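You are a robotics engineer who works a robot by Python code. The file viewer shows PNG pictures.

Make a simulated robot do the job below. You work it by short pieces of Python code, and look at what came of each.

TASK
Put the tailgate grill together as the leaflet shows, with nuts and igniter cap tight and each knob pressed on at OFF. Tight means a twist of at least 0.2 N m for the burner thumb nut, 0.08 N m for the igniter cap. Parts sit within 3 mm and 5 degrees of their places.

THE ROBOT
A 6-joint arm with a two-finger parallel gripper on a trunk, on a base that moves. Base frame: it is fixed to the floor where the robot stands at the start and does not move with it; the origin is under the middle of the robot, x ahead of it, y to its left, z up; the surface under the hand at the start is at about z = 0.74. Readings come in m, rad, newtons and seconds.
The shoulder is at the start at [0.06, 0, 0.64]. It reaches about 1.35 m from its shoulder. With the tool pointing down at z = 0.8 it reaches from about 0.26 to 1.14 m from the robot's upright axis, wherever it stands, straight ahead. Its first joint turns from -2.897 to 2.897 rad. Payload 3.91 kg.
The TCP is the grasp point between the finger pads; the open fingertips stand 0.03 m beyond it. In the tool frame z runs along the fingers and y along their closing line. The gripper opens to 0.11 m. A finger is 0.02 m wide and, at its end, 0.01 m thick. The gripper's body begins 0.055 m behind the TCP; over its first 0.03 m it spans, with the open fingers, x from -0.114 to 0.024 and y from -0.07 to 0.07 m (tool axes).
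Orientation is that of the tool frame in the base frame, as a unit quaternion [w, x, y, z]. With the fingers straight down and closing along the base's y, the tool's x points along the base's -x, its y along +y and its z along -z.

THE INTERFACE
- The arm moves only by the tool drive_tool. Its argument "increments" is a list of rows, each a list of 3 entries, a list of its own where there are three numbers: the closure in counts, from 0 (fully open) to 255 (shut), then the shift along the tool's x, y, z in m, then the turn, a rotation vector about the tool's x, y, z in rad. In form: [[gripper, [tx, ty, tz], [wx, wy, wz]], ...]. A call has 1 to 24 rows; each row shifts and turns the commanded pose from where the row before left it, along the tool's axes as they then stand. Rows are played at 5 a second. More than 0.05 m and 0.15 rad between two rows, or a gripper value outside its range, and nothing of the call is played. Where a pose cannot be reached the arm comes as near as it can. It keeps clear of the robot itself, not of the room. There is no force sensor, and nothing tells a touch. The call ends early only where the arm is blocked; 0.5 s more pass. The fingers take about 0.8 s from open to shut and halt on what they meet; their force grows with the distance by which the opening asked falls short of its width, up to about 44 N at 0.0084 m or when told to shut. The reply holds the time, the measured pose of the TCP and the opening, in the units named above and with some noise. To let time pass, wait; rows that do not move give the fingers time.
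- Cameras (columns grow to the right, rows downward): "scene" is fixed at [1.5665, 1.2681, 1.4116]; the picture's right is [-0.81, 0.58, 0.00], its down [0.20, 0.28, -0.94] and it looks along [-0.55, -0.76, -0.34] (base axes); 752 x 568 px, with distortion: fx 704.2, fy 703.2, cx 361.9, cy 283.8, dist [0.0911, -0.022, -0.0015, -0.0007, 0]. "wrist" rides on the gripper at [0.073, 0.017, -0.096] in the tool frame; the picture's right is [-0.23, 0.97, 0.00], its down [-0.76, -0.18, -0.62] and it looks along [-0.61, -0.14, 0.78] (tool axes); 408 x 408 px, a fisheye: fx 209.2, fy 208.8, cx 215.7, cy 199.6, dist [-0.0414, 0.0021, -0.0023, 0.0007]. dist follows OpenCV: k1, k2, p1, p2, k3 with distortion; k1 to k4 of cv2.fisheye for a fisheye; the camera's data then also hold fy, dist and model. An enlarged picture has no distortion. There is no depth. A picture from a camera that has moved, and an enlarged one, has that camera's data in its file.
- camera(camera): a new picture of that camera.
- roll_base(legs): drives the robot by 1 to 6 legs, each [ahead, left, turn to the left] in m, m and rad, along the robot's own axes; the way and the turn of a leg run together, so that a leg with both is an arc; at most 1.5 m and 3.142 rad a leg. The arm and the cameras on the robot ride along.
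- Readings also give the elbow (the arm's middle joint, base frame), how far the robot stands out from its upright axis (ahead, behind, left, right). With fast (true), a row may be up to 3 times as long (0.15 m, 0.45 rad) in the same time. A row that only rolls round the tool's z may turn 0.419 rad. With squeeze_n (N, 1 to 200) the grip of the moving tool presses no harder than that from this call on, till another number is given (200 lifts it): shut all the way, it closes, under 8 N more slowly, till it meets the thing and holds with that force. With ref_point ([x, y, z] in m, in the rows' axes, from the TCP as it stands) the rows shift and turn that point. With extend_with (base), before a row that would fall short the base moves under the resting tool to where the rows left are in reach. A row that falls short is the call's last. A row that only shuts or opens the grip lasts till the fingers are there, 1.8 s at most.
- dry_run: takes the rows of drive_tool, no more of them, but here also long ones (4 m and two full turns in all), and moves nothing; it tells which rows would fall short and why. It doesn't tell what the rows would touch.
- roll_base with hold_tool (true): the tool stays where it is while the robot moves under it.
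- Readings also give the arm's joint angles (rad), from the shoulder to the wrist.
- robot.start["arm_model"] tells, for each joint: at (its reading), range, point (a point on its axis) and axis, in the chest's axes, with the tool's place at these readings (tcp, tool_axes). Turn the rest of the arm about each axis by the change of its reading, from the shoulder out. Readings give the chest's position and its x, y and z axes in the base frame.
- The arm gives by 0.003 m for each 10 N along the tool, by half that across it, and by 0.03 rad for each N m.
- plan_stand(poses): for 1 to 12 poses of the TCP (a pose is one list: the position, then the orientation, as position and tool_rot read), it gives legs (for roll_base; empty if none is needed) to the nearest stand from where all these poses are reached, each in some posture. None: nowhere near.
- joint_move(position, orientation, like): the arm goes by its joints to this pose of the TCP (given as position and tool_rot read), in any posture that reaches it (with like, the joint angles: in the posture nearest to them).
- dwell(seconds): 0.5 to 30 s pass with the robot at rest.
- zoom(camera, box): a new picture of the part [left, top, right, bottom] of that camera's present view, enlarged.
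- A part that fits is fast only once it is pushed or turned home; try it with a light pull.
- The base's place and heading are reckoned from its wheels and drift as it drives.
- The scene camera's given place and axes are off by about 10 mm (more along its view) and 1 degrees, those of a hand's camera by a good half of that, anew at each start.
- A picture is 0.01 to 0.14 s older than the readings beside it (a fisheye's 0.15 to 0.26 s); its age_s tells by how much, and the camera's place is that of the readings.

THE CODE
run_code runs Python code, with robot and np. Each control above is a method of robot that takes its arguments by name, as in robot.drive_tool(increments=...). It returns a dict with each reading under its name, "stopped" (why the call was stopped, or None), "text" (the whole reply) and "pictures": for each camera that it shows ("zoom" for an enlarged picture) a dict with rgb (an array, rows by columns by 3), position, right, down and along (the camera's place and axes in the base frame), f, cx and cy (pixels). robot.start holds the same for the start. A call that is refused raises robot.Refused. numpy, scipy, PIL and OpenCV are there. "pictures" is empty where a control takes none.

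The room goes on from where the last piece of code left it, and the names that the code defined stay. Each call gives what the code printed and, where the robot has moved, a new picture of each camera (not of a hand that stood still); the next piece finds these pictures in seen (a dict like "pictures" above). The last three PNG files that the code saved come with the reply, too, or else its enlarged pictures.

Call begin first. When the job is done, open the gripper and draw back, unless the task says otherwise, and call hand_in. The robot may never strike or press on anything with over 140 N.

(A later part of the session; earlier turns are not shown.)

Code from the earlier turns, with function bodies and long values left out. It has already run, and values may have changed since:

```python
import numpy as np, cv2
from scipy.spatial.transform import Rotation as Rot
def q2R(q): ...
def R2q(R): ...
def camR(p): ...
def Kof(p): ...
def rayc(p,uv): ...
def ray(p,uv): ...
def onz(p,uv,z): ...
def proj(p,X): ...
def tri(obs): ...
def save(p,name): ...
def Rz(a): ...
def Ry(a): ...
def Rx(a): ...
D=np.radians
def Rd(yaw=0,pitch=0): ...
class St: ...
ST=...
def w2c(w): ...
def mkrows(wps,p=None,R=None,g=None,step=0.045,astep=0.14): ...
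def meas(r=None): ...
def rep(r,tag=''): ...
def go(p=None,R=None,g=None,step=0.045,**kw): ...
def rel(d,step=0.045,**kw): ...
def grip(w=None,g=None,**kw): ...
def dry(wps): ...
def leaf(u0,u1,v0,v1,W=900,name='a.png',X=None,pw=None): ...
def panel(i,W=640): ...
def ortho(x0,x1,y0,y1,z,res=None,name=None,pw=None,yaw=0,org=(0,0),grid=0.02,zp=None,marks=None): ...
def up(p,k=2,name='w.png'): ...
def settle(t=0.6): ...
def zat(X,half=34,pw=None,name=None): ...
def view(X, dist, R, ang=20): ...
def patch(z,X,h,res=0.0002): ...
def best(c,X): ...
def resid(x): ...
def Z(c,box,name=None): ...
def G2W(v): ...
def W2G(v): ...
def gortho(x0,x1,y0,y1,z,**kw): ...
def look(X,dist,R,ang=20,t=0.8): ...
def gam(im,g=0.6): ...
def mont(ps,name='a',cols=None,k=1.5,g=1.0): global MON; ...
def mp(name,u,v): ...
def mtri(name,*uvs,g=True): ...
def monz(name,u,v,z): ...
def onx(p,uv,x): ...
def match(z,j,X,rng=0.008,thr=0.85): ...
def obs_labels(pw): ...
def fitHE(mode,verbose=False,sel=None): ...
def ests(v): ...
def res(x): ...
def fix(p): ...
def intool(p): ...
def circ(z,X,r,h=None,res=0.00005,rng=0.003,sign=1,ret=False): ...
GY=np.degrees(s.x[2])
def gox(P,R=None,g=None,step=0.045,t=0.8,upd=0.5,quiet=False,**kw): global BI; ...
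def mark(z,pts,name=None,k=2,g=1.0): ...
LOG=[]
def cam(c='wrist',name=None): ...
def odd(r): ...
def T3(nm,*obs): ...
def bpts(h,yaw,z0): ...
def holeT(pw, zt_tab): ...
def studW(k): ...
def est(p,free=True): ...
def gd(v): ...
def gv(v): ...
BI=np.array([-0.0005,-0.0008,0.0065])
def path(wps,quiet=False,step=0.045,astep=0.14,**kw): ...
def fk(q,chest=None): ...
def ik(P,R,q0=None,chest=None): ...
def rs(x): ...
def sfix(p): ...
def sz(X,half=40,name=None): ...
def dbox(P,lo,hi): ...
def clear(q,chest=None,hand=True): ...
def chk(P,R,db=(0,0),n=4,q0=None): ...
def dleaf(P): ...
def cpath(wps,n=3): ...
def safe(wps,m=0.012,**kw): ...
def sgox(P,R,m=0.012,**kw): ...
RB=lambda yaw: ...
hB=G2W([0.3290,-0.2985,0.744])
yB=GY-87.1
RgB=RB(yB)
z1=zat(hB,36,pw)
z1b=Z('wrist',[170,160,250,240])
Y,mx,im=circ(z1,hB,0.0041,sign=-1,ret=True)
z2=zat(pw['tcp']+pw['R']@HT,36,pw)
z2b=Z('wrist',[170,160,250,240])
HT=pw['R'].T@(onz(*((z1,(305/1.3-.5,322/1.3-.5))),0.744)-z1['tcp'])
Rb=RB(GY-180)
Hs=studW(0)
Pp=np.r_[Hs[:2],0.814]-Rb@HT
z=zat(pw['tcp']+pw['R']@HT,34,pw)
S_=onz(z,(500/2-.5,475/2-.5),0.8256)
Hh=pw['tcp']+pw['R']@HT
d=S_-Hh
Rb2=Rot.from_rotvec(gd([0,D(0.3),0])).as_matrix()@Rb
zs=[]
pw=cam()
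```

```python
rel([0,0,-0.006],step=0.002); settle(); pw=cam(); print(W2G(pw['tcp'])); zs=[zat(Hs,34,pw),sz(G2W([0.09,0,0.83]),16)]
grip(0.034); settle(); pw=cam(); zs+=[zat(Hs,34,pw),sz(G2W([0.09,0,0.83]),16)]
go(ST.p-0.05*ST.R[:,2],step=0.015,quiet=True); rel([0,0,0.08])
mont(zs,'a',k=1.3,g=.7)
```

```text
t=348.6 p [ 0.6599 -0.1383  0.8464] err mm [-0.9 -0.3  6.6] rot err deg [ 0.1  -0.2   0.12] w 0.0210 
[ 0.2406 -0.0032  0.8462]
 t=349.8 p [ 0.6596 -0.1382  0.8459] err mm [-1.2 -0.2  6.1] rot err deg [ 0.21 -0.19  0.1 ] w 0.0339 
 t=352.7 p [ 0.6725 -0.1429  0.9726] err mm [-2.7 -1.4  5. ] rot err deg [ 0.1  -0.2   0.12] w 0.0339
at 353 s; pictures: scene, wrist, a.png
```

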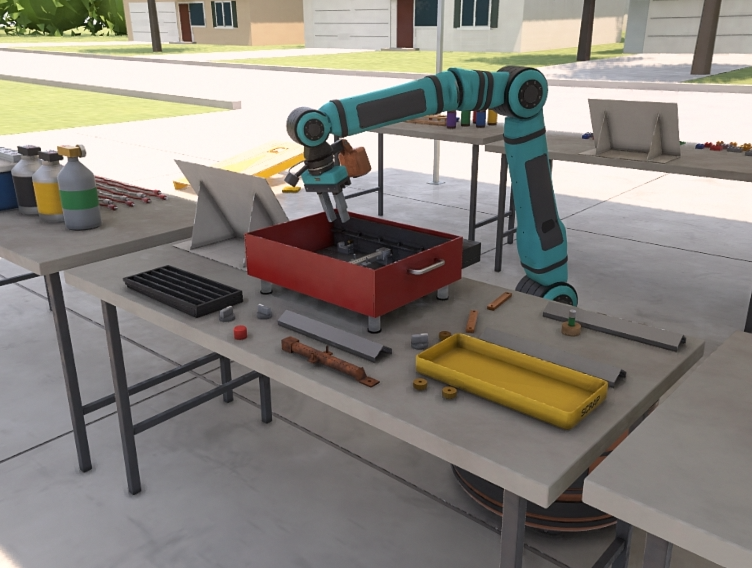

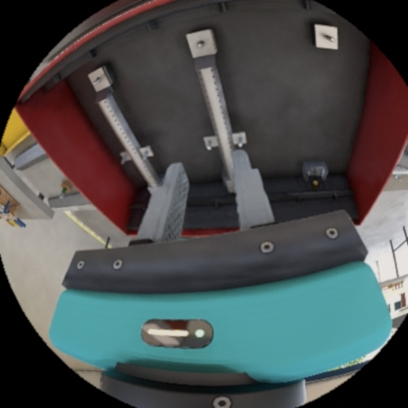

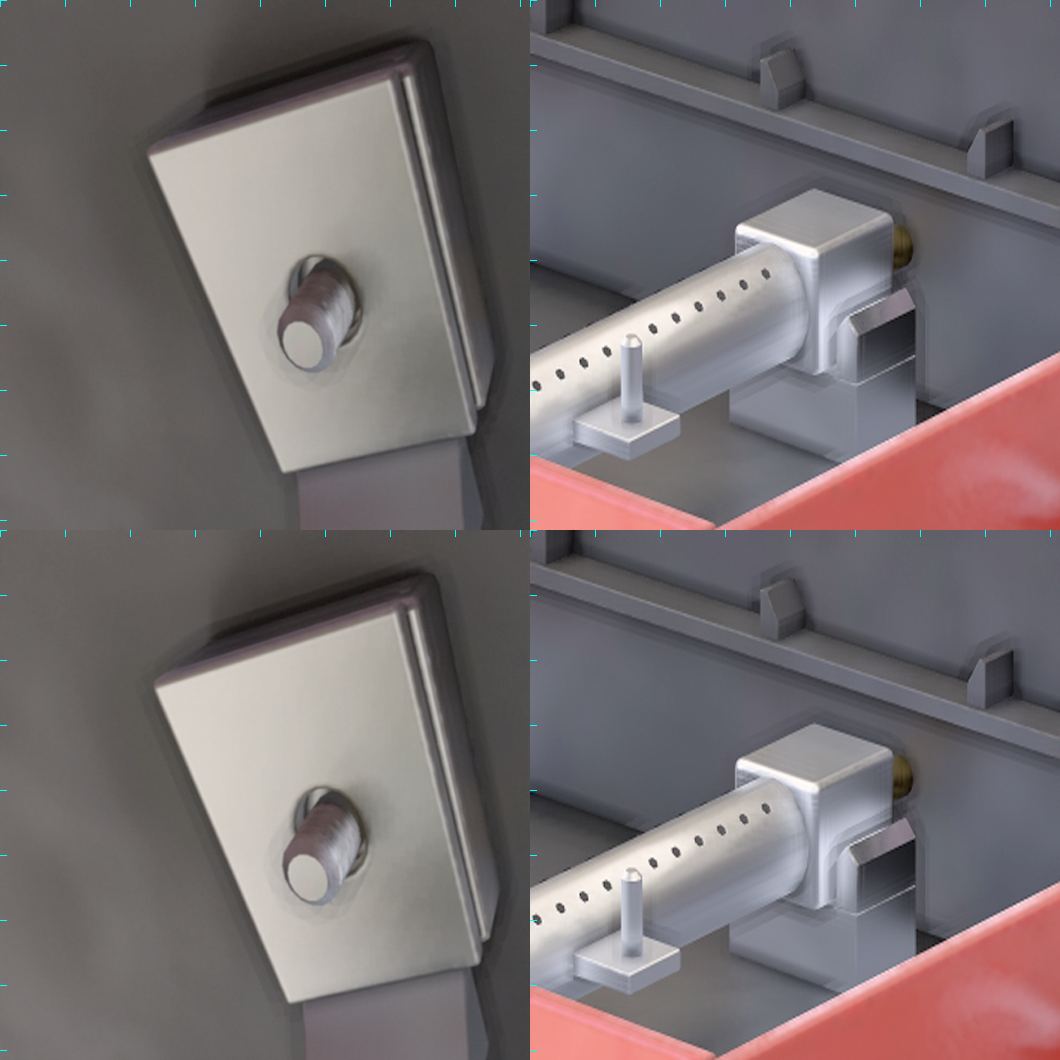

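```python
Rc=Rd(GY+89,0)
safe([(G2W([0.1,-0.1,1.05])-BI,Rd(GY-90,0)),(G2W([0.0,-0.25,1.05])-BI,Rd(GY,0)),(G2W([0.0,-0.40,1.0])-BI,Rc)])
pw=sgox(G2W([0.015,-0.445,0.87]),Rc,g=0,step=0.03)
zs=[zat(G2W([0.016,yy,0.755]),40,pw) for yy in (-0.55,-0.417)]
ims=[gortho(-0.02,0.06,-0.59,-0.51,0.744,zp=zs[0],pw=pw,res=0.00012,grid=0.01),gortho(-0.02,0.06,-0.46,-0.38,0.769,zp=zs[1],pw=pw,res=0.00012,grid=0.01)]
save(np.hstack([i[:660,:660] for i in ims]),'a.png')
```

```text
clearance [(0.119, 'body/box'), (0.131, 'upper/table'), (0.132, 'body/leaf')] q [ 0.91  0.24  0.    1.41 -0.    1.49 -2.69]
 t=361.1 p [ 0.5135 -0.5806  0.9976] err mm [-3.  -1.8  3.5] rot err deg [ 0.52 -0.27 -0.19] w 0.0339 
clearance [(0.075, 'body/leaf'), (0.094, 'neck/leaf'), (0.118, 'body/box')] q [ 0.91  0.34  0.    1.51 -0.    1.29 -2.69]
t=363 G [ 0.0146 -0.4442  0.8692] err mm (G) [-0.4  0.8 -0.8] rot [ 0.07 -0.4  -0.13] w 0.1099
at 363 s; pictures: scene, wrist, a.png
```

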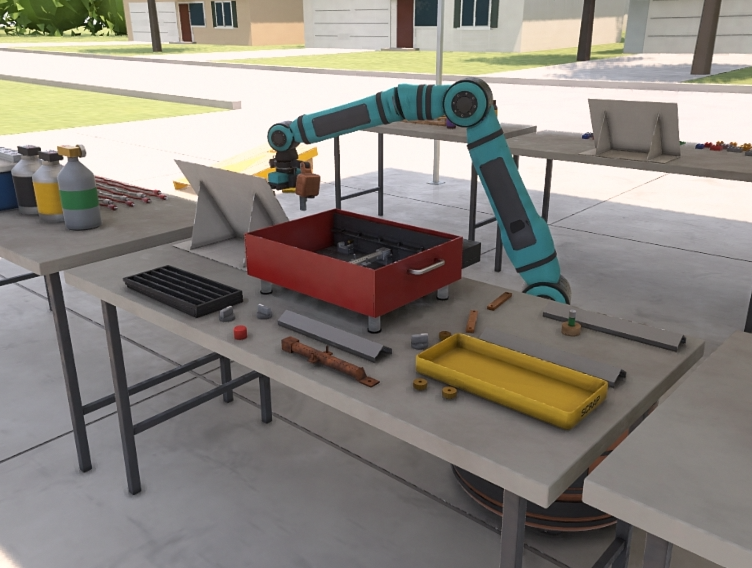

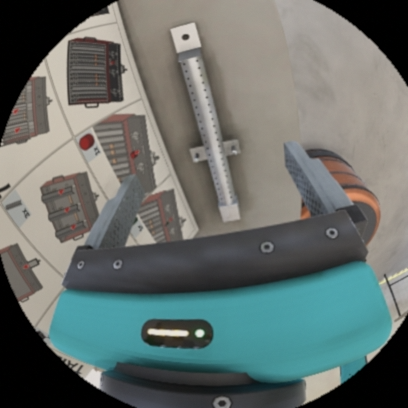

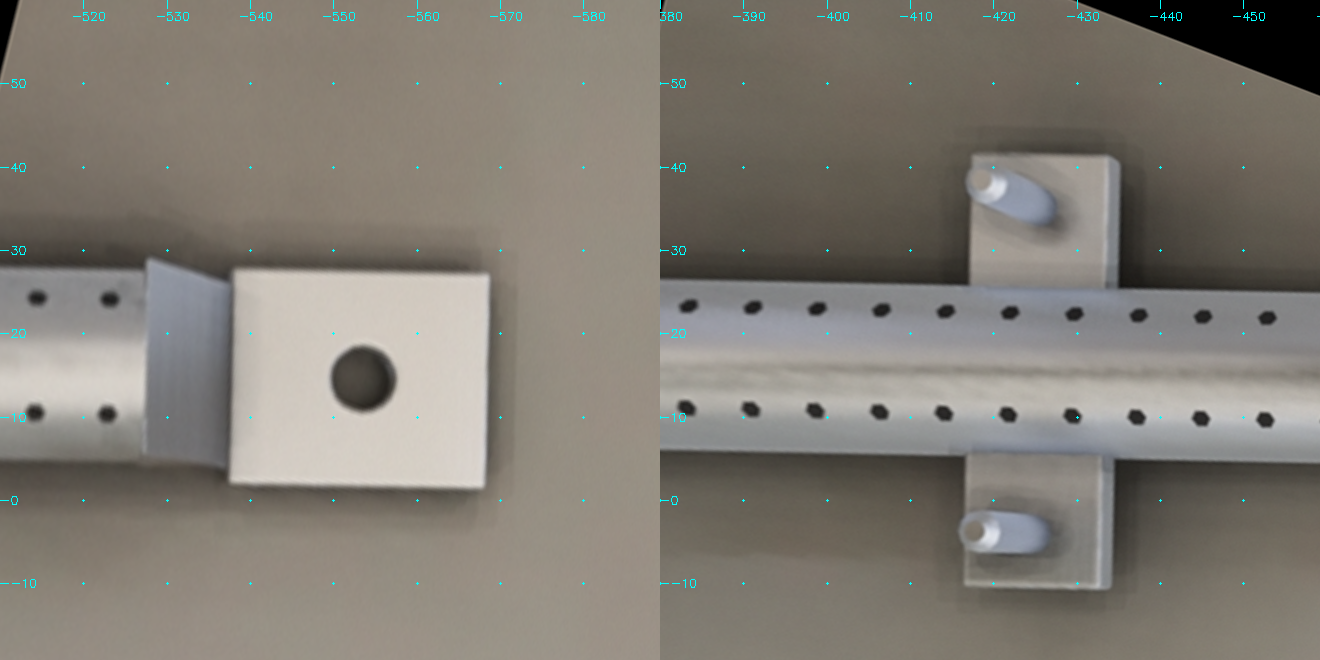

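```python
def trimR(n=14,apply=True):
    e=np.array([Rot.from_matrix(p['R']@p['cmd'][1].T).as_rotvec() for p in LOG[-n:] if 'cmd' in p]); m=e.mean(0); print('rot offset',np.degrees(m),'sd',np.degrees(e.std(0)))
    if apply:
        E=Rot.from_rotvec(m).as_matrix(); ST.R=E@ST.R
        for p in LOG:
            if 'cmd' in p: p['cmd']=(p['cmd'][0],E@p['cmd'][1])
trimR()
hC=G2W([0.0146,-0.5535,0.744]); yC=GY+88.8; Rc=Rd(yC,0); uC=Rz(D(yC))[:,0]
Pg=np.r_[(hC+uC*0.103)[:2],0.7735]
pw=sgox(Pg+[0,0,0.04],Rc,g=w2c(0.04),step=0.02); z1=zat(hC,40,pw); z2=zat(Pg-[0,0,.02],50,pw)
pw=sgox(Pg,Rc,step=0.012); z3=zat(hC,40,pw); z4=zat(Pg-[0,0,.02],50,pw)
mont([mark(z,bpts(hC,yC,0.74),k=1) for z in (z1,z2,z3,z4)],'a',k=1.2)
```

```text
rot offset [ 0.0725 -0.1366 -0.0448] sd [0.0958 0.1504 0.1817]
clearance [(0.053, 'body/leaf'), (0.08, 'wrist/leaf'), (0.086, 'neck/leaf')] q [ 0.91  0.38  0.    1.57 -0.    1.2  -2.69]
t=365 G [ 0.0164 -0.4509  0.8118] err mm (G) [-0.4 -0.4 -1.7] rot [-0.09  0.08  0.02] w 0.0406
clearance [(0.033, 'body/leaf'), (0.064, 'wrist/leaf'), (0.066, 'neck/leaf')] q [ 0.91  0.4   0.    1.61 -0.    1.13 -2.69]
t=367 G [ 0.0166 -0.4511  0.7733] err mm (G) [-0.1 -0.5 -0.2] rot [-0.06  0.08  0.05] w 0.0406
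at 367 s; pictures: scene, wrist, a.png
```

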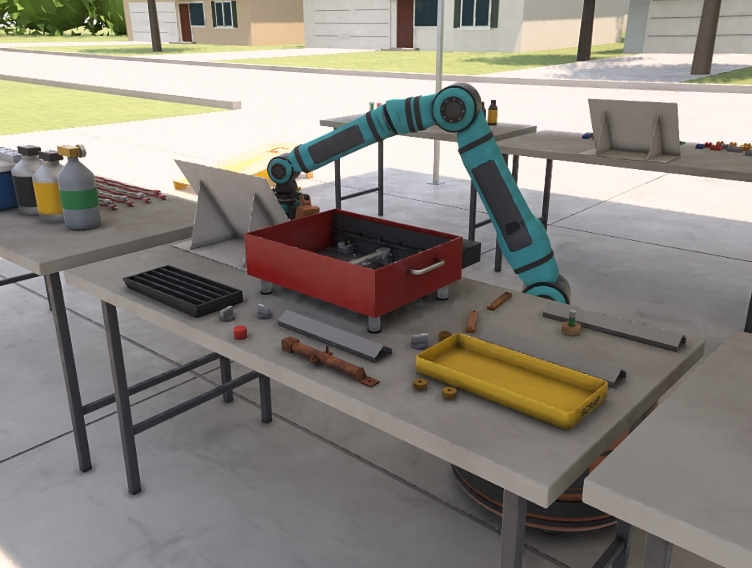

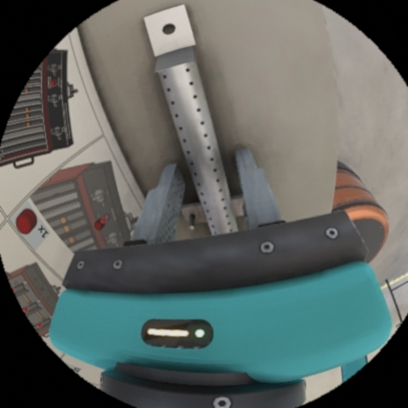

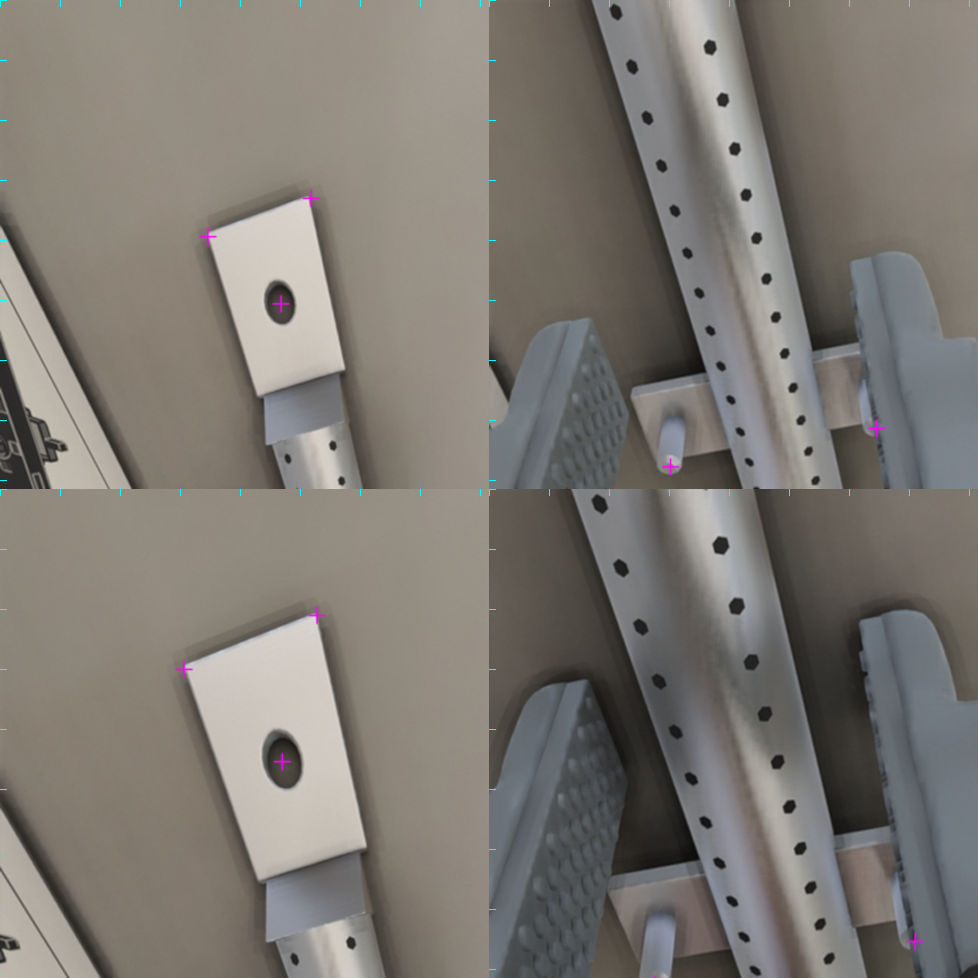

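```python
grip(g=255); settle(); pw=cam(); zt=pw['tcp'][2]
def holeT(zt_tab):
    z=intool(Z('wrist',[133,0,201,68])); Y,mx,im=circ(z,np.array([0.103,0,zt_tab]),0.004,sign=-1,ret=True,rng=0.004); return Y,mx,im,z
Y,mx,im1,z1=holeT(zt-0.744); print(Y,mx,zt)
rel([0,0,0.04],step=0.012); settle(); pw=cam(); HT,mx,im2,z2=holeT(zt-0.744); print(HT,mx)
Rb=Rd(GY-180,0); Hs=studW(-1); Pp=np.r_[Hs[:2],0.814]-Rb@HT
safe([(G2W([0.01,-0.44,1.03])-BI,Rc),(G2W([0.08,-0.12,1.03])-BI,Rc),(G2W([0.15,-0.08,1.03])-BI,Rd(GY,0)),(G2W([0.2,-0.08,1.03])-BI,Rd(GY-90,0)),(np.r_[Pp[:2],1.0]-BI,Rb)],step=0.035,astep=0.12)
pw=gox(Pp+[0,0,0.06],Rb,step=0.025)
pw=gox(Pp+[0,0,0.020],Rb,step=0.012)
z=Z('wrist',[133,0,201,68]); mont([im1,im2,mark(z,[Hs,pw['tcp']+pw['R']@HT],k=1),sz(G2W([0.09,-0.14,0.83]),18)],'a',k=1.5,g=.8)
```

```text
t=367.8 p [ 0.5427 -0.6256  0.7736] err mm [-1.9 -1.3  4.7] rot err deg [-0.09  0.07  0.01] w 0.0211 
[0.1025 0.0002 0.0295] 0.9024839899817918 0.7735223478689517
 t=369.7 p [ 0.5428 -0.6263  0.8135] err mm [-1.8 -2.   4.6] rot err deg [-0.09  0.07  0.01] w 0.0211 
[0.1025 0.0001 0.0295] 0.9207435602233283
clearance [(0.067, 'body/leaf'), (0.092, 'neck/leaf'), (0.097, 'wrist/leaf')] q [ 0.43  0.11  0.    1.58 -0.    1.45  2.48]
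 t=383.6 p [ 0.6608 -0.2789  1.002 ] err mm [-2.4 -1.4  6.5] rot err deg [0.21 0.14 0.21] w 0.0211 
t=386 G [ 0.2102 -0.1415  0.9045] err mm (G) [-0.7 -1.6  1. ] rot [0.26 0.05 0.21] w 0.0211
t=388 G [ 0.2109 -0.14    0.8644] err mm (G) [ 0.  -0.1  0.9] rot [0.28 0.02 0.18] w 0.0211
at 388 s; pictures: scene, wrist, a.png
```

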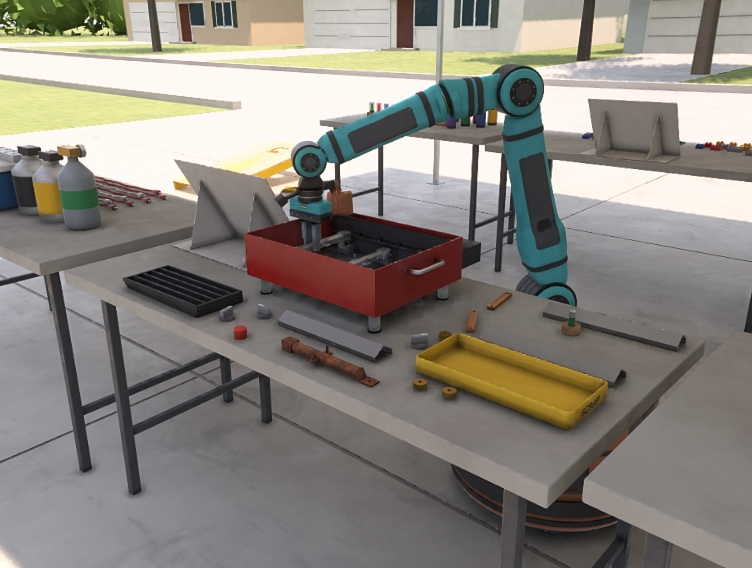

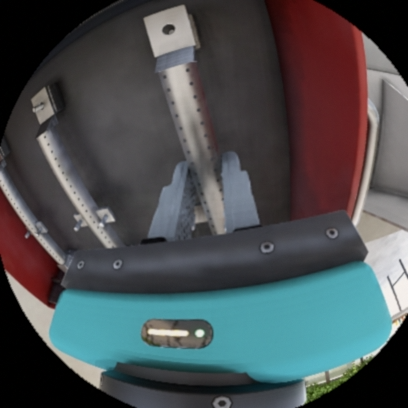

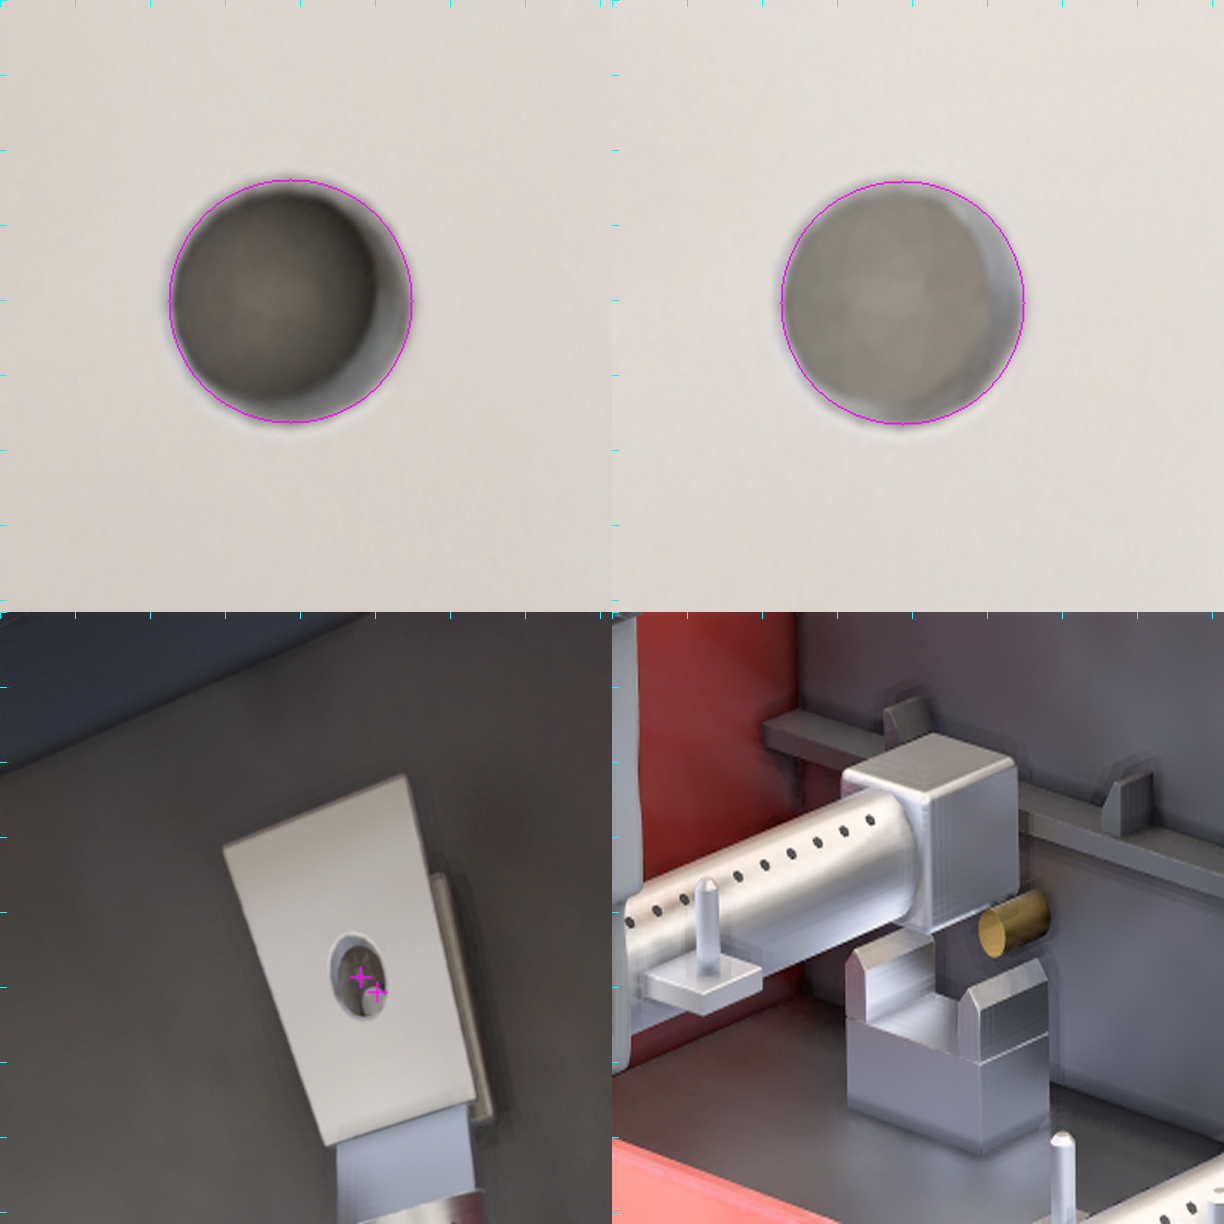

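```python
S_=onz(z,(377/1.5-.5,395/1.5-.5),0.8256); Hh=pw['tcp']+pw['R']@HT; d=S_-Hh; print(gv(d))
zs=[]
go(ST.p+[d[0],d[1],-0.009],Rd(GY-180.15,0),step=0.004); settle(); pw=cam(); print(W2G(pw['tcp'])); zs+=[Z('wrist',[133,0,201,68]),sz(G2W([0.09,-0.14,0.83]),16)]
rel([0,0,-0.006],step=0.003); settle(); pw=cam(); print(W2G(pw['tcp'])); zs+=[Z('wrist',[133,0,201,68]),sz(G2W([0.09,-0.14,0.83]),16)]
mont(zs,'a',k=1.2,g=.7)
```

```text
[-1.39  0.26 -9.02]
 t=388.8 p [ 0.6581 -0.2775  0.8555] err mm [-3.8 -0.9  6. ] rot err deg [0.23 0.03 0.36] w 0.0211 
[ 0.2091 -0.1398  0.8553]
 t=390.3 p [ 0.6601 -0.279   0.8494] err mm [-1.8 -2.4  5.9] rot err deg [-0.03  0.23 -0.11] w 0.0211 
[ 0.2092 -0.1401  0.8496]
at 391 s; pictures: scene, wrist, a.png
```

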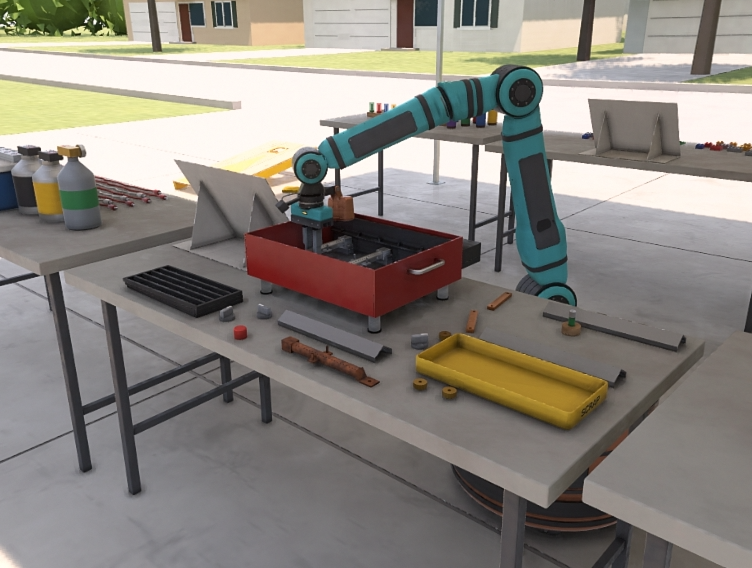

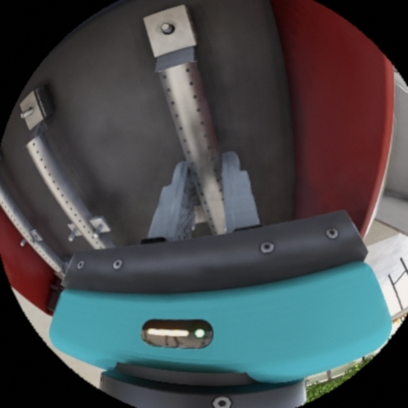

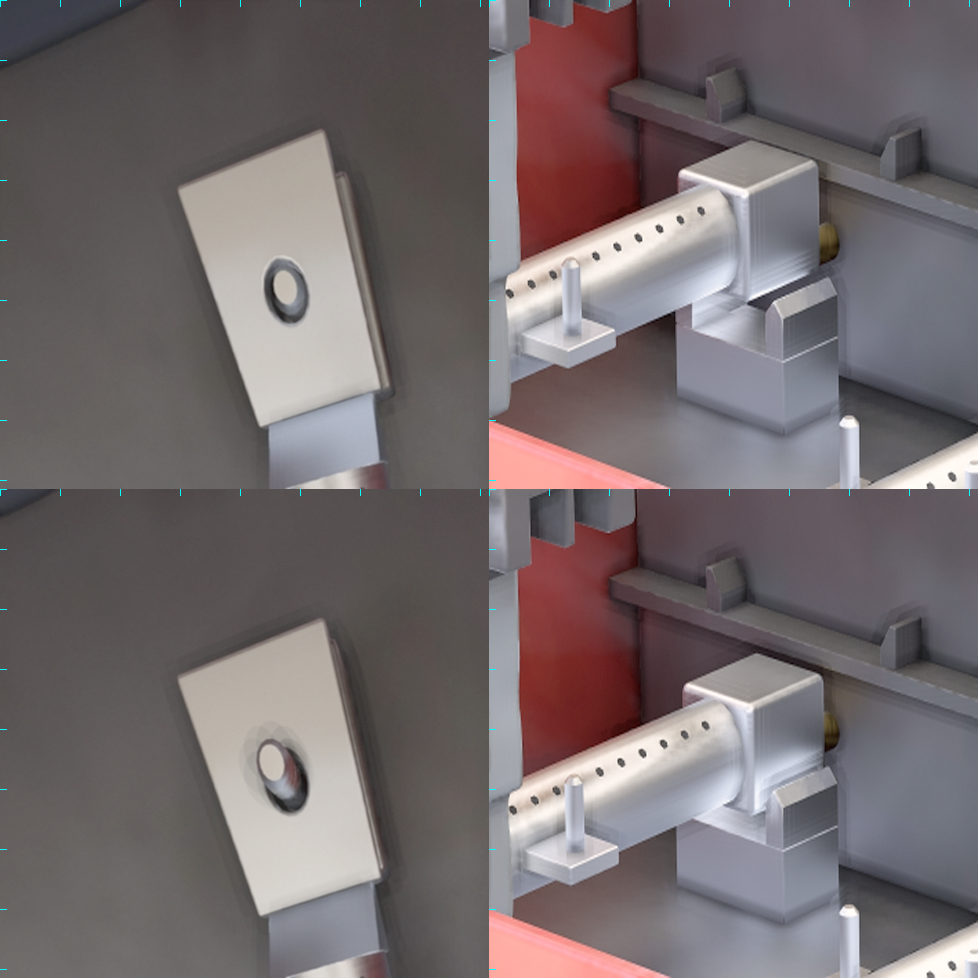

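```python
rel(gd([0.0005,0.0004,-0.006]),step=0.002); settle(); pw=cam(); print(W2G(pw['tcp'])); 
grip(0.034); settle(); pw=cam(); zs=[Z('wrist',[133,0,201,68]),sz(G2W([0.09,-0.14,0.83]),16)]
rel([0,0,0.14],step=0.025,quiet=True)
safe([(G2W([0.25,0.1,1.02])-BI,Rd(GY-90,0),0),(G2W([0.27,0.33,1.0])-BI,Rd(GY,0))],quiet=True)
N1=G2W([0.27,0.328,0.752])
pw=gox(G2W([0.30,0.335,0.86]),Rd(GY,0)); zs.append(zat(N1,34,pw))
pw=gox(G2W([0.23,0.36,0.86]),Rd(GY-100,0)); zs.append(zat(N1,34,pw))
mont(zs,'a',k=1.5,g=.8)
```

```text
t=392.3 p [ 0.6603 -0.2788  0.8433] err mm [-2.  -2.7  5.8] rot err deg [-0.11 -0.01  0.12] w 0.0211 
[ 0.2096 -0.1396  0.8432]
 t=393.5 p [ 0.6587 -0.2777  0.8423] err mm [-3.6 -1.6  4.8] rot err deg [ 0.   -0.    0.24] w 0.0339 
clearance [(0.12, 'body/leaf'), (0.139, 'upper/table'), (0.141, 'body/box')] q [-0.34 -0.01  0.    1.72  0.    1.44  0.11]
t=404 G [0.3013 0.3339 0.8595] err mm (G) [ 1.3 -1.1 -0.5] rot [-0.16 -0.07  0.13] w 0.1099
t=408 G [0.2295 0.3607 0.8588] err mm (G) [-0.5  0.7 -1.2] rot [-0.14 -0.21 -0.17] w 0.1099
at 408 s; pictures: scene, wrist, a.png
```

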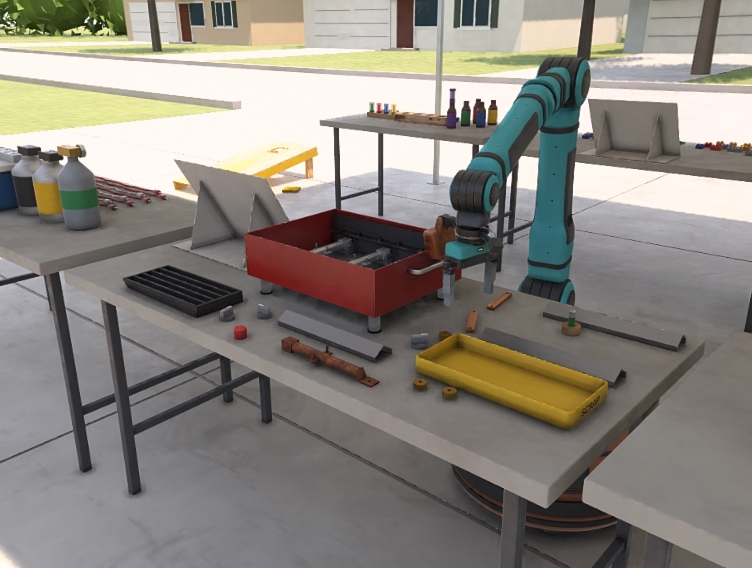

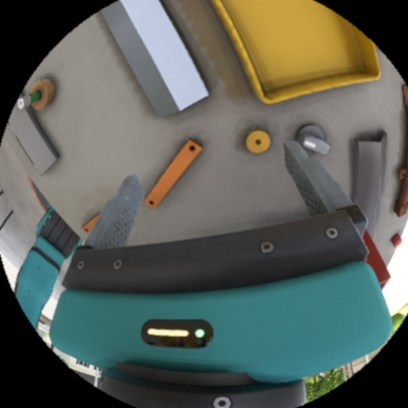

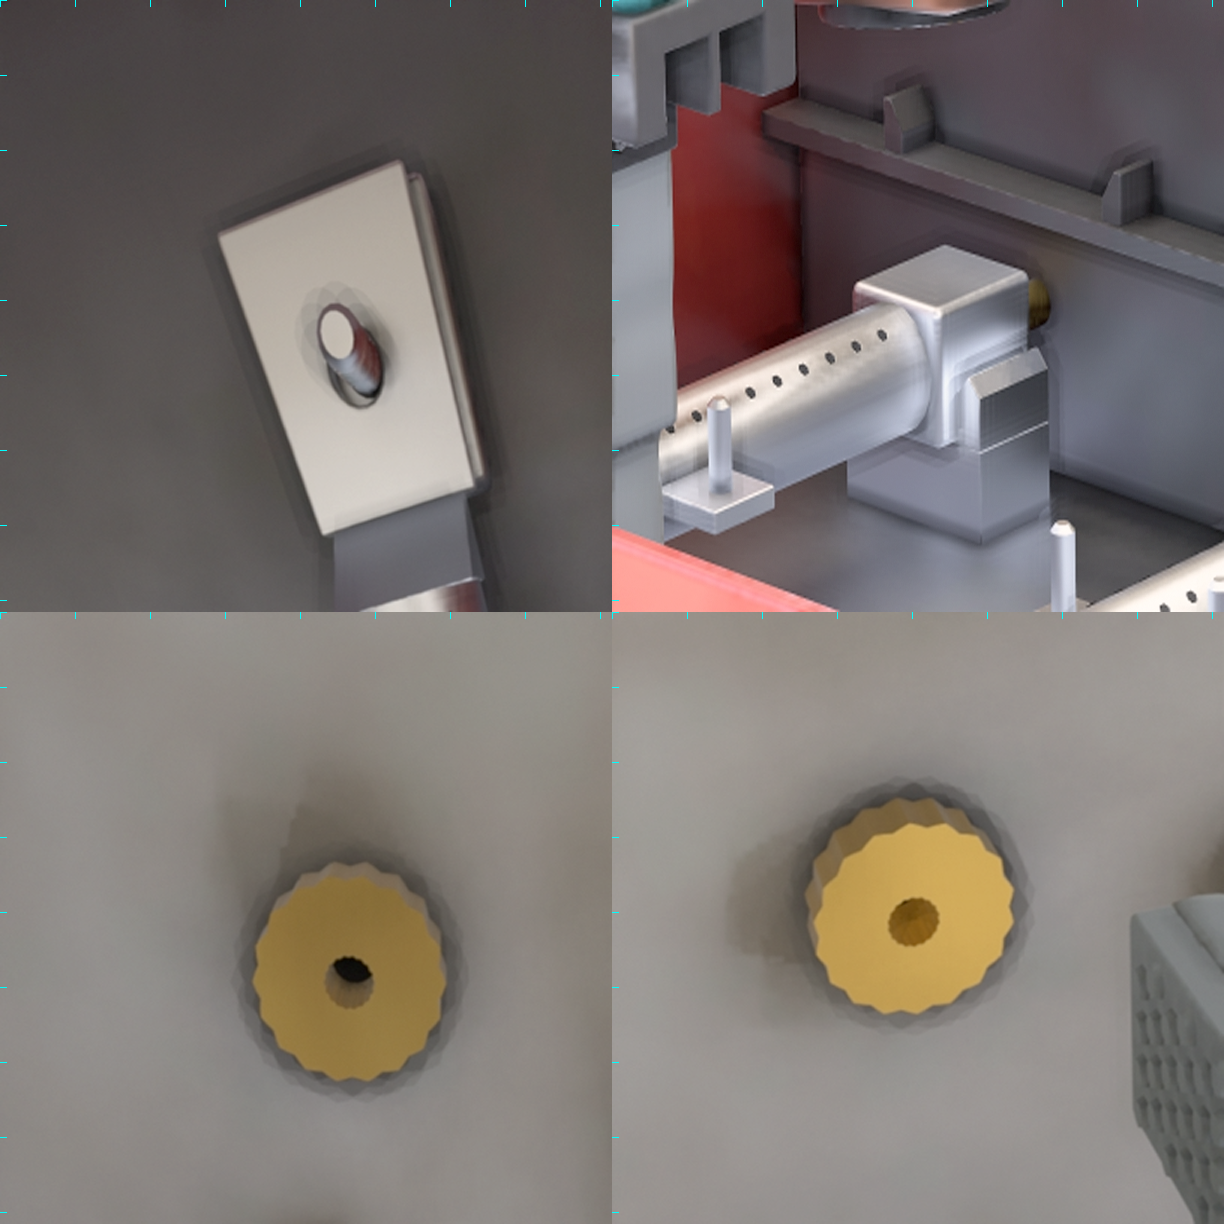

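```python
N1=mtri('a',(350,982),(914,922))
a=monz('a',254,980,N1[2]); b=monz('a',446,980,N1[2]); print(np.linalg.norm(a-b))
a=monz('a',326,982,N1[2]); b=monz('a',374,982,N1[2]); print(np.linalg.norm(a-b))
ims=[gortho(N1g[0]-.025,N1g[0]+.025,N1g[1]-.025,N1g[1]+.025,N1[2],zp=z,pw=pw,res=0.0001,grid=0.01)[:495,:495] for N1g in [W2G(N1)] for z in zs[2:]]
save(np.hstack(ims),'b.png')
# height of the hand's lowest outboard part, from a side picture
p,R=meas(); z=sz(p+[0,0,0.05],45); mark(z,[p+R@np.array(v) for v in [(0,0.055,0.03),(0,-0.055,0.03),(-0.114,0,-0.055),(-0.09,0,-0.055),(0.024,0.055,-0.055),(-0.024,0.055,-0.055)]],'c',k=1.3);
```

```text
W [0.6145 0.1944 0.753 ] G [0.2733 0.3311 0.753 ] [0.1, 0.1]
W [0.6145 0.181  0.753 ] G [0.2702 0.3181 0.753 ]
W [0.6143 0.2077 0.753 ] G [0.2761 0.3442 0.753 ]
0.026693752881154324
W [0.6147 0.191  0.753 ] G [0.2727 0.3278 0.753 ]
W [0.6146 0.1977 0.753 ] G [0.2742 0.3343 0.753 ]
0.006679004803046596
at 408 s; pictures: b.png, c.png
```

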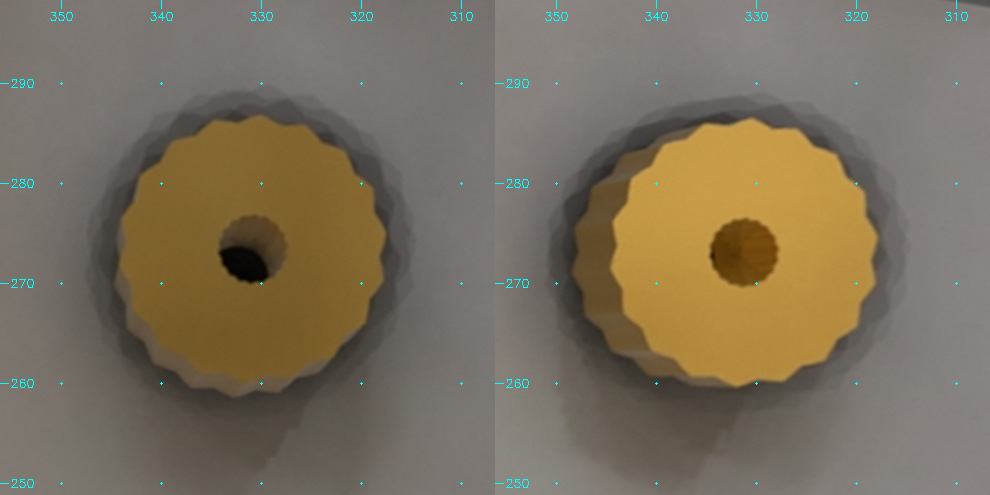

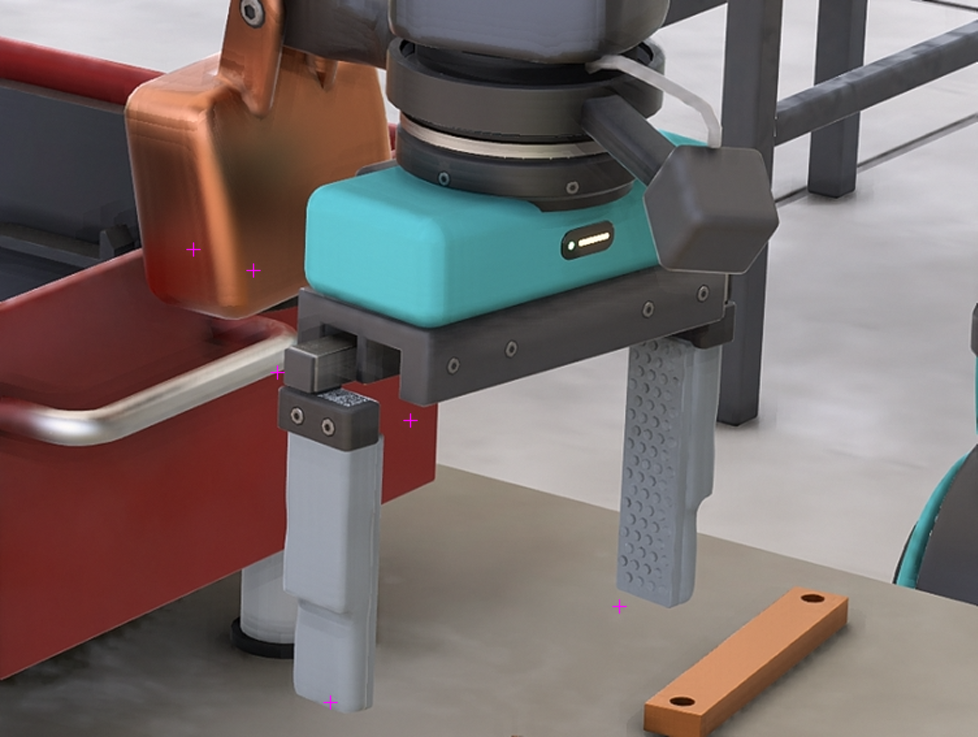

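```python
Rn0=Rd(GY,0)
safe([(G2W([0.27,0.335,0.88])-BI,Rd(GY-50,0),w2c(0.037)),(np.r_[N1[:2],0.86]-BI,Rn0)],quiet=True)
pw=sgox(np.r_[N1[:2],0.81],Rn0,step=0.02); z1=zat(N1,40,pw); Y,mx,im=circ(z1,N1,0.0033,sign=-1,ret=True); print(W2G(Y),mx)
pw=sgox(np.r_[Y[:2],0.7745],Rn0,step=0.01); z2=zat(N1,40,pw)
mont([mark(z,[Y],k=1) for z in (z1,z2)],'a')
```

```text
clearance [(0.028, 'body/box'), (0.088, 'neck/box'), (0.13, 'cam/box')] q [-0.34  0.03  0.    1.93  0.    1.18  0.11]
clearance [(0.055, 'body/box'), (0.074, 'neck/box'), (0.096, 'wrist/box')] q [-0.34  0.06  0.    1.99  0.    1.09  0.11]
t=414 G [0.2722 0.3325 0.8094] err mm (G) [-1.1  1.4 -0.6] rot [ 0.09 -0.16 -0.2 ] w 0.0368
[0.273  0.3317 0.753 ] 0.8430245674844999
clearance [(0.056, 'body/box'), (0.071, 'wrist/box'), (0.074, 'neck/box')] q [-0.34  0.09  0.    2.04  0.    1.02  0.11]
t=416 G [0.2738 0.3315 0.7745] err mm (G) [ 0.7 -0.2 -0. ] rot [ 0.1  -0.15 -0.16] w 0.0368
at 416 s; pictures: scene, wrist, a.png
```

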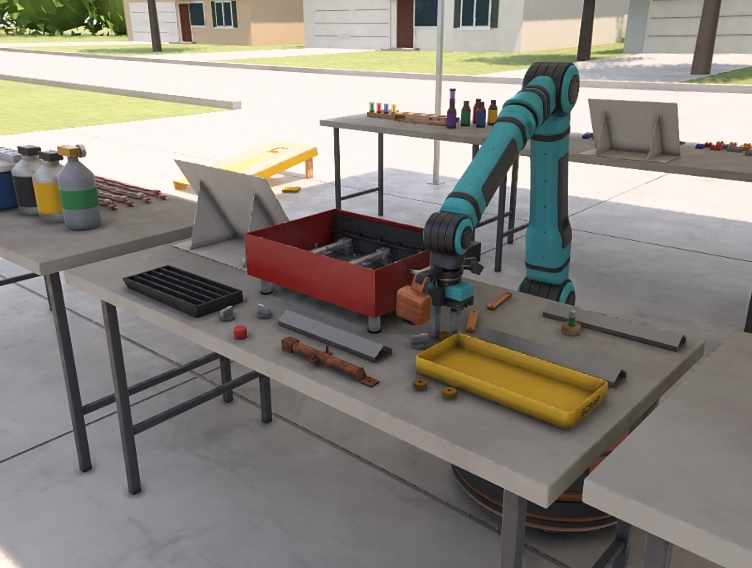

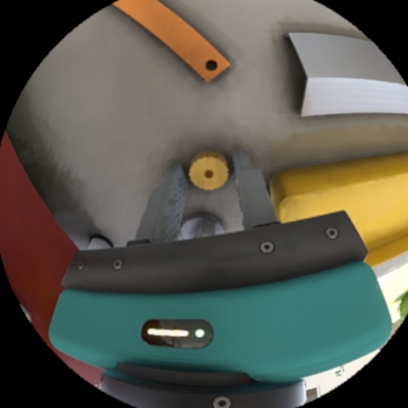

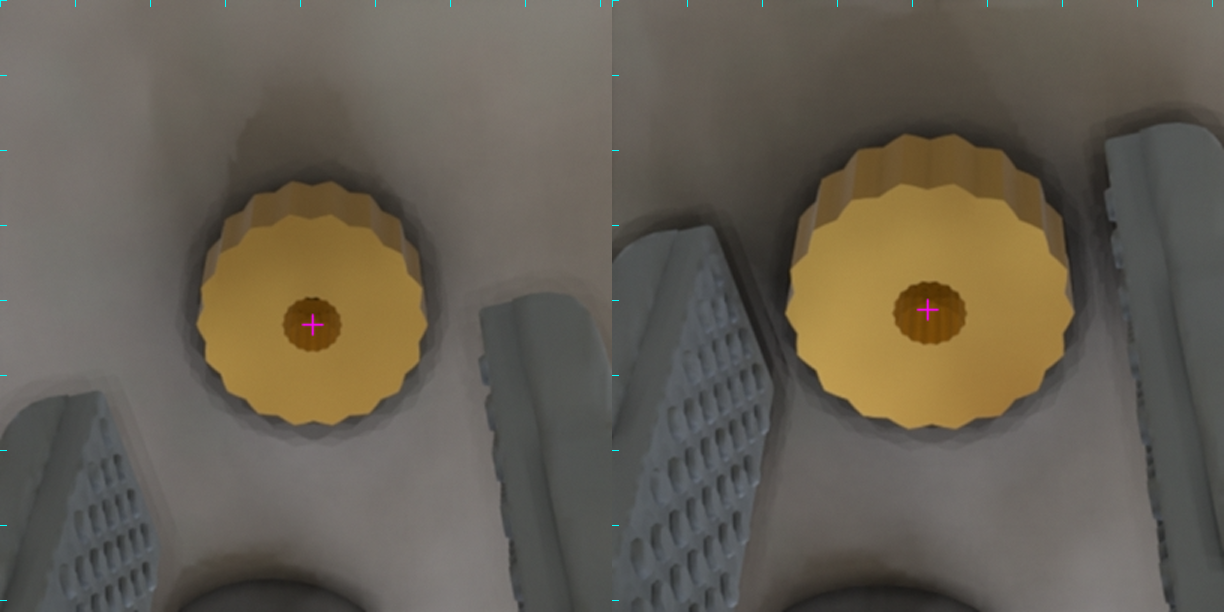

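```python
grip(g=255,squeeze_n=30); settle(); pw=cam(); zt=pw['tcp'][2]-0.7527; print(pw['tcp'],zt)
NB=[175,138,243,206]
def nutT(zt):
    z=intool(Z('wrist',NB)); Y,mx,im=circ(z,np.array([0,0,zt]),0.0033,sign=-1,ret=True); return Y,mx,z
NT,mx,z1=nutT(zt); print(NT,mx)
rel([0,0,0.03],step=0.01,quiet=True)
Hs=studW(0); Rs=Rd(GY+28,0)
safe([(G2W([0.28,0.33,0.98])-BI,Rn0),(np.r_[Hs[:2],0.98]-BI,Rs)],quiet=True)
settle(); NT,mx,z2=nutT(zt); print(NT,mx)
Pn=np.r_[(Hs-Rs@NT)[:2],0.8256+0.0127+zt]   # nut's underside level with the stud's top
pw=gox(Pn+[0,0,0.05],Rs,step=0.025); z3=zat(Hs,34,pw); S_,mx,im=circ(z3,Hs,0.0018,ret=True); print(gv(S_-Hs),mx)
mont([mark(z1,[NT],k=1),mark(z2,[NT],k=1),mark(z3,[Hs,S_],k=1),im],'a',k=1.3)
```

```text
t=416.5 p [0.6139 0.1951 0.7745] err mm [-3.2 -1.3  4.3] rot err deg [ 0.11  0.01 -0.15] w 0.0249 
[0.6145 0.195  0.7747] 0.021982696037645244
[-0.0003 -0.0004  0.022 ] 0.7683949165073871
clearance [(0.055, 'body/box'), (0.078, 'neck/box'), (0.116, 'wrist/box')] q [ 0.17  0.15  0.    1.57 -0.    1.42 -0.89]
[-0.0003 -0.0004  0.022 ] 0.7510309270366905
t=424 G [0.3138 0.0001 0.91  ] err mm (G) [ 0.9 -0.1 -0.3] rot [-0.22  0.11  0.02] w 0.0249
[-4.48 -2.04  0.  ] 0.4264903763989106
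at 424 s; pictures: scene, wrist, a.png
```

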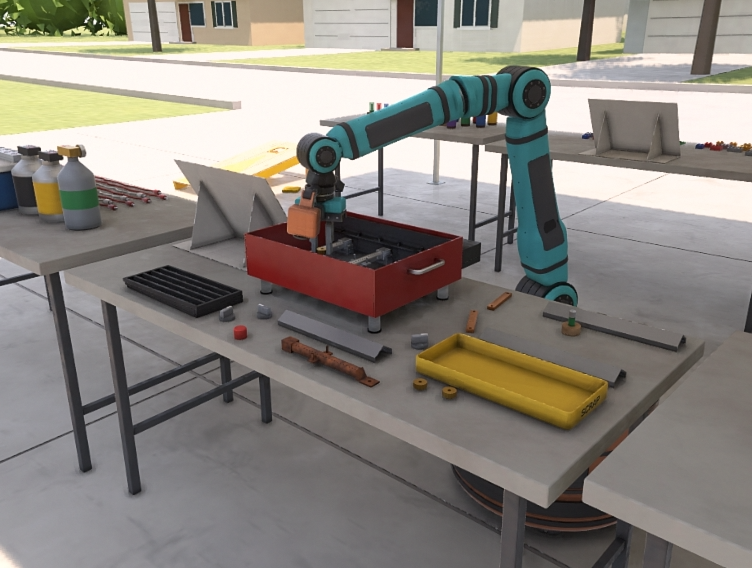

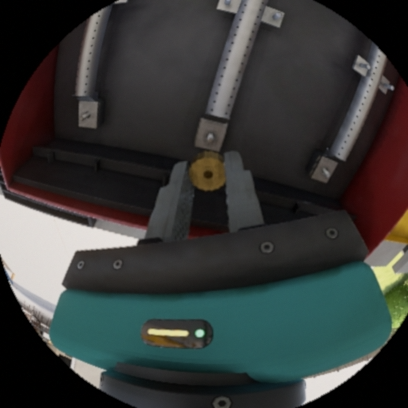

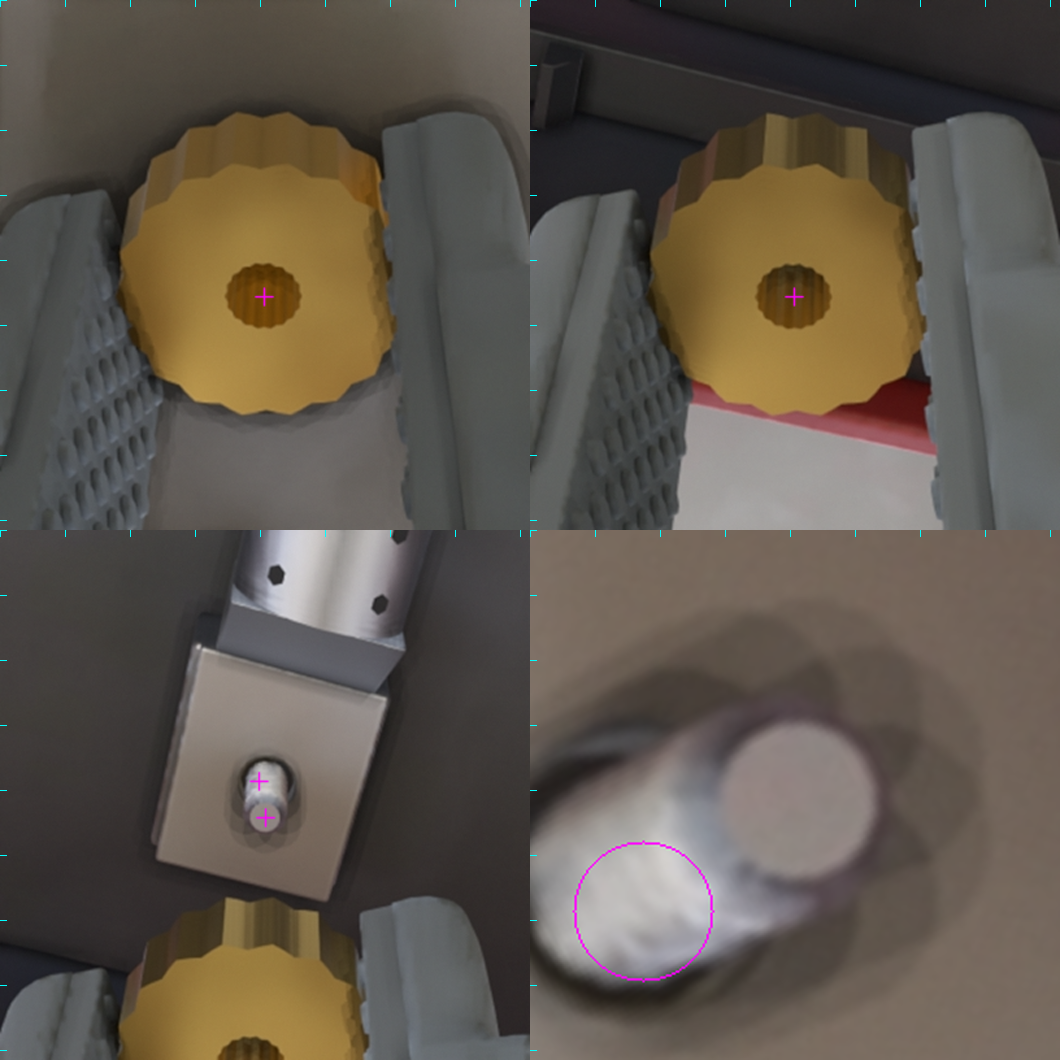

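```python
S_=circ(z3,Hs,0.002,rng=0.001); print(gv(S_-Hs))
def nstat(tag=''):
    pw=cam(); q,R=est(pw,False); Y,mx,z=nutT(zt); n=q+R@NT
    print(tag,'nut-stud xy',gv(n-Hs)[:2],'underside z %.4f'%(n[2]-0.0127),'lag',gv(q-ST.p-BI),'in hand',np.round((Y-NT)*1000,2)[:2],'rot',np.round(np.degrees(Rot.from_matrix(R@ST.R.T).as_rotvec()),2),'w',ST.last['gripper_width']); return z
pw=gox(Pn+[0,0,0.012],Rs,step=0.012); zs=[nstat()]
pw=gox(Pn+[0,0,0.002],Rs,step=0.004,upd=0.3); zs.append(nstat())
for dz in (-0.003,-0.002):
    rel([0,0,dz],step=0.001,quiet=True); settle(); zs.append(nstat(dz))
mont(zs,'a',k=1.2)
```

```text
[ 0.06 -0.17  0.  ]
t=426 G [0.3127 0.0007 0.8725] err mm (G) [-0.2  0.5  0.2] rot [-0.22 -0.01  0.  ] w 0.0249
 nut-stud xy [-0.2   0.46] underside z 0.8378 lag [-0.1   0.27  0.09] in hand [0. 0.] rot [-0.22 -0.06  0.  ] w 0.0249
t=428 G [0.3131 0.0008 0.8623] err mm (G) [ 0.2  0.6 -0. ] rot [-0.24 -0.01 -0.04] w 0.0249
 nut-stud xy [0.24 0.52] underside z 0.8276 lag [ 0.17  0.43 -0.02] in hand [0. 0.] rot [-0.23 -0.06 -0.04] w 0.0249
-0.003 nut-stud xy [-1.73  0.44] underside z 0.8249 lag [-1.76  0.33  0.33] in hand [0. 0.] rot [-0.23  0.05 -0.  ] w 0.0249
-0.002 nut-stud xy [-1.67  0.52] underside z 0.8248 lag [-1.74  0.42  2.25] in hand [0. 0.] rot [-0.21 -0.04 -0.  ] w 0.0249
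at 431 s; pictures: scene, wrist, a.png
```

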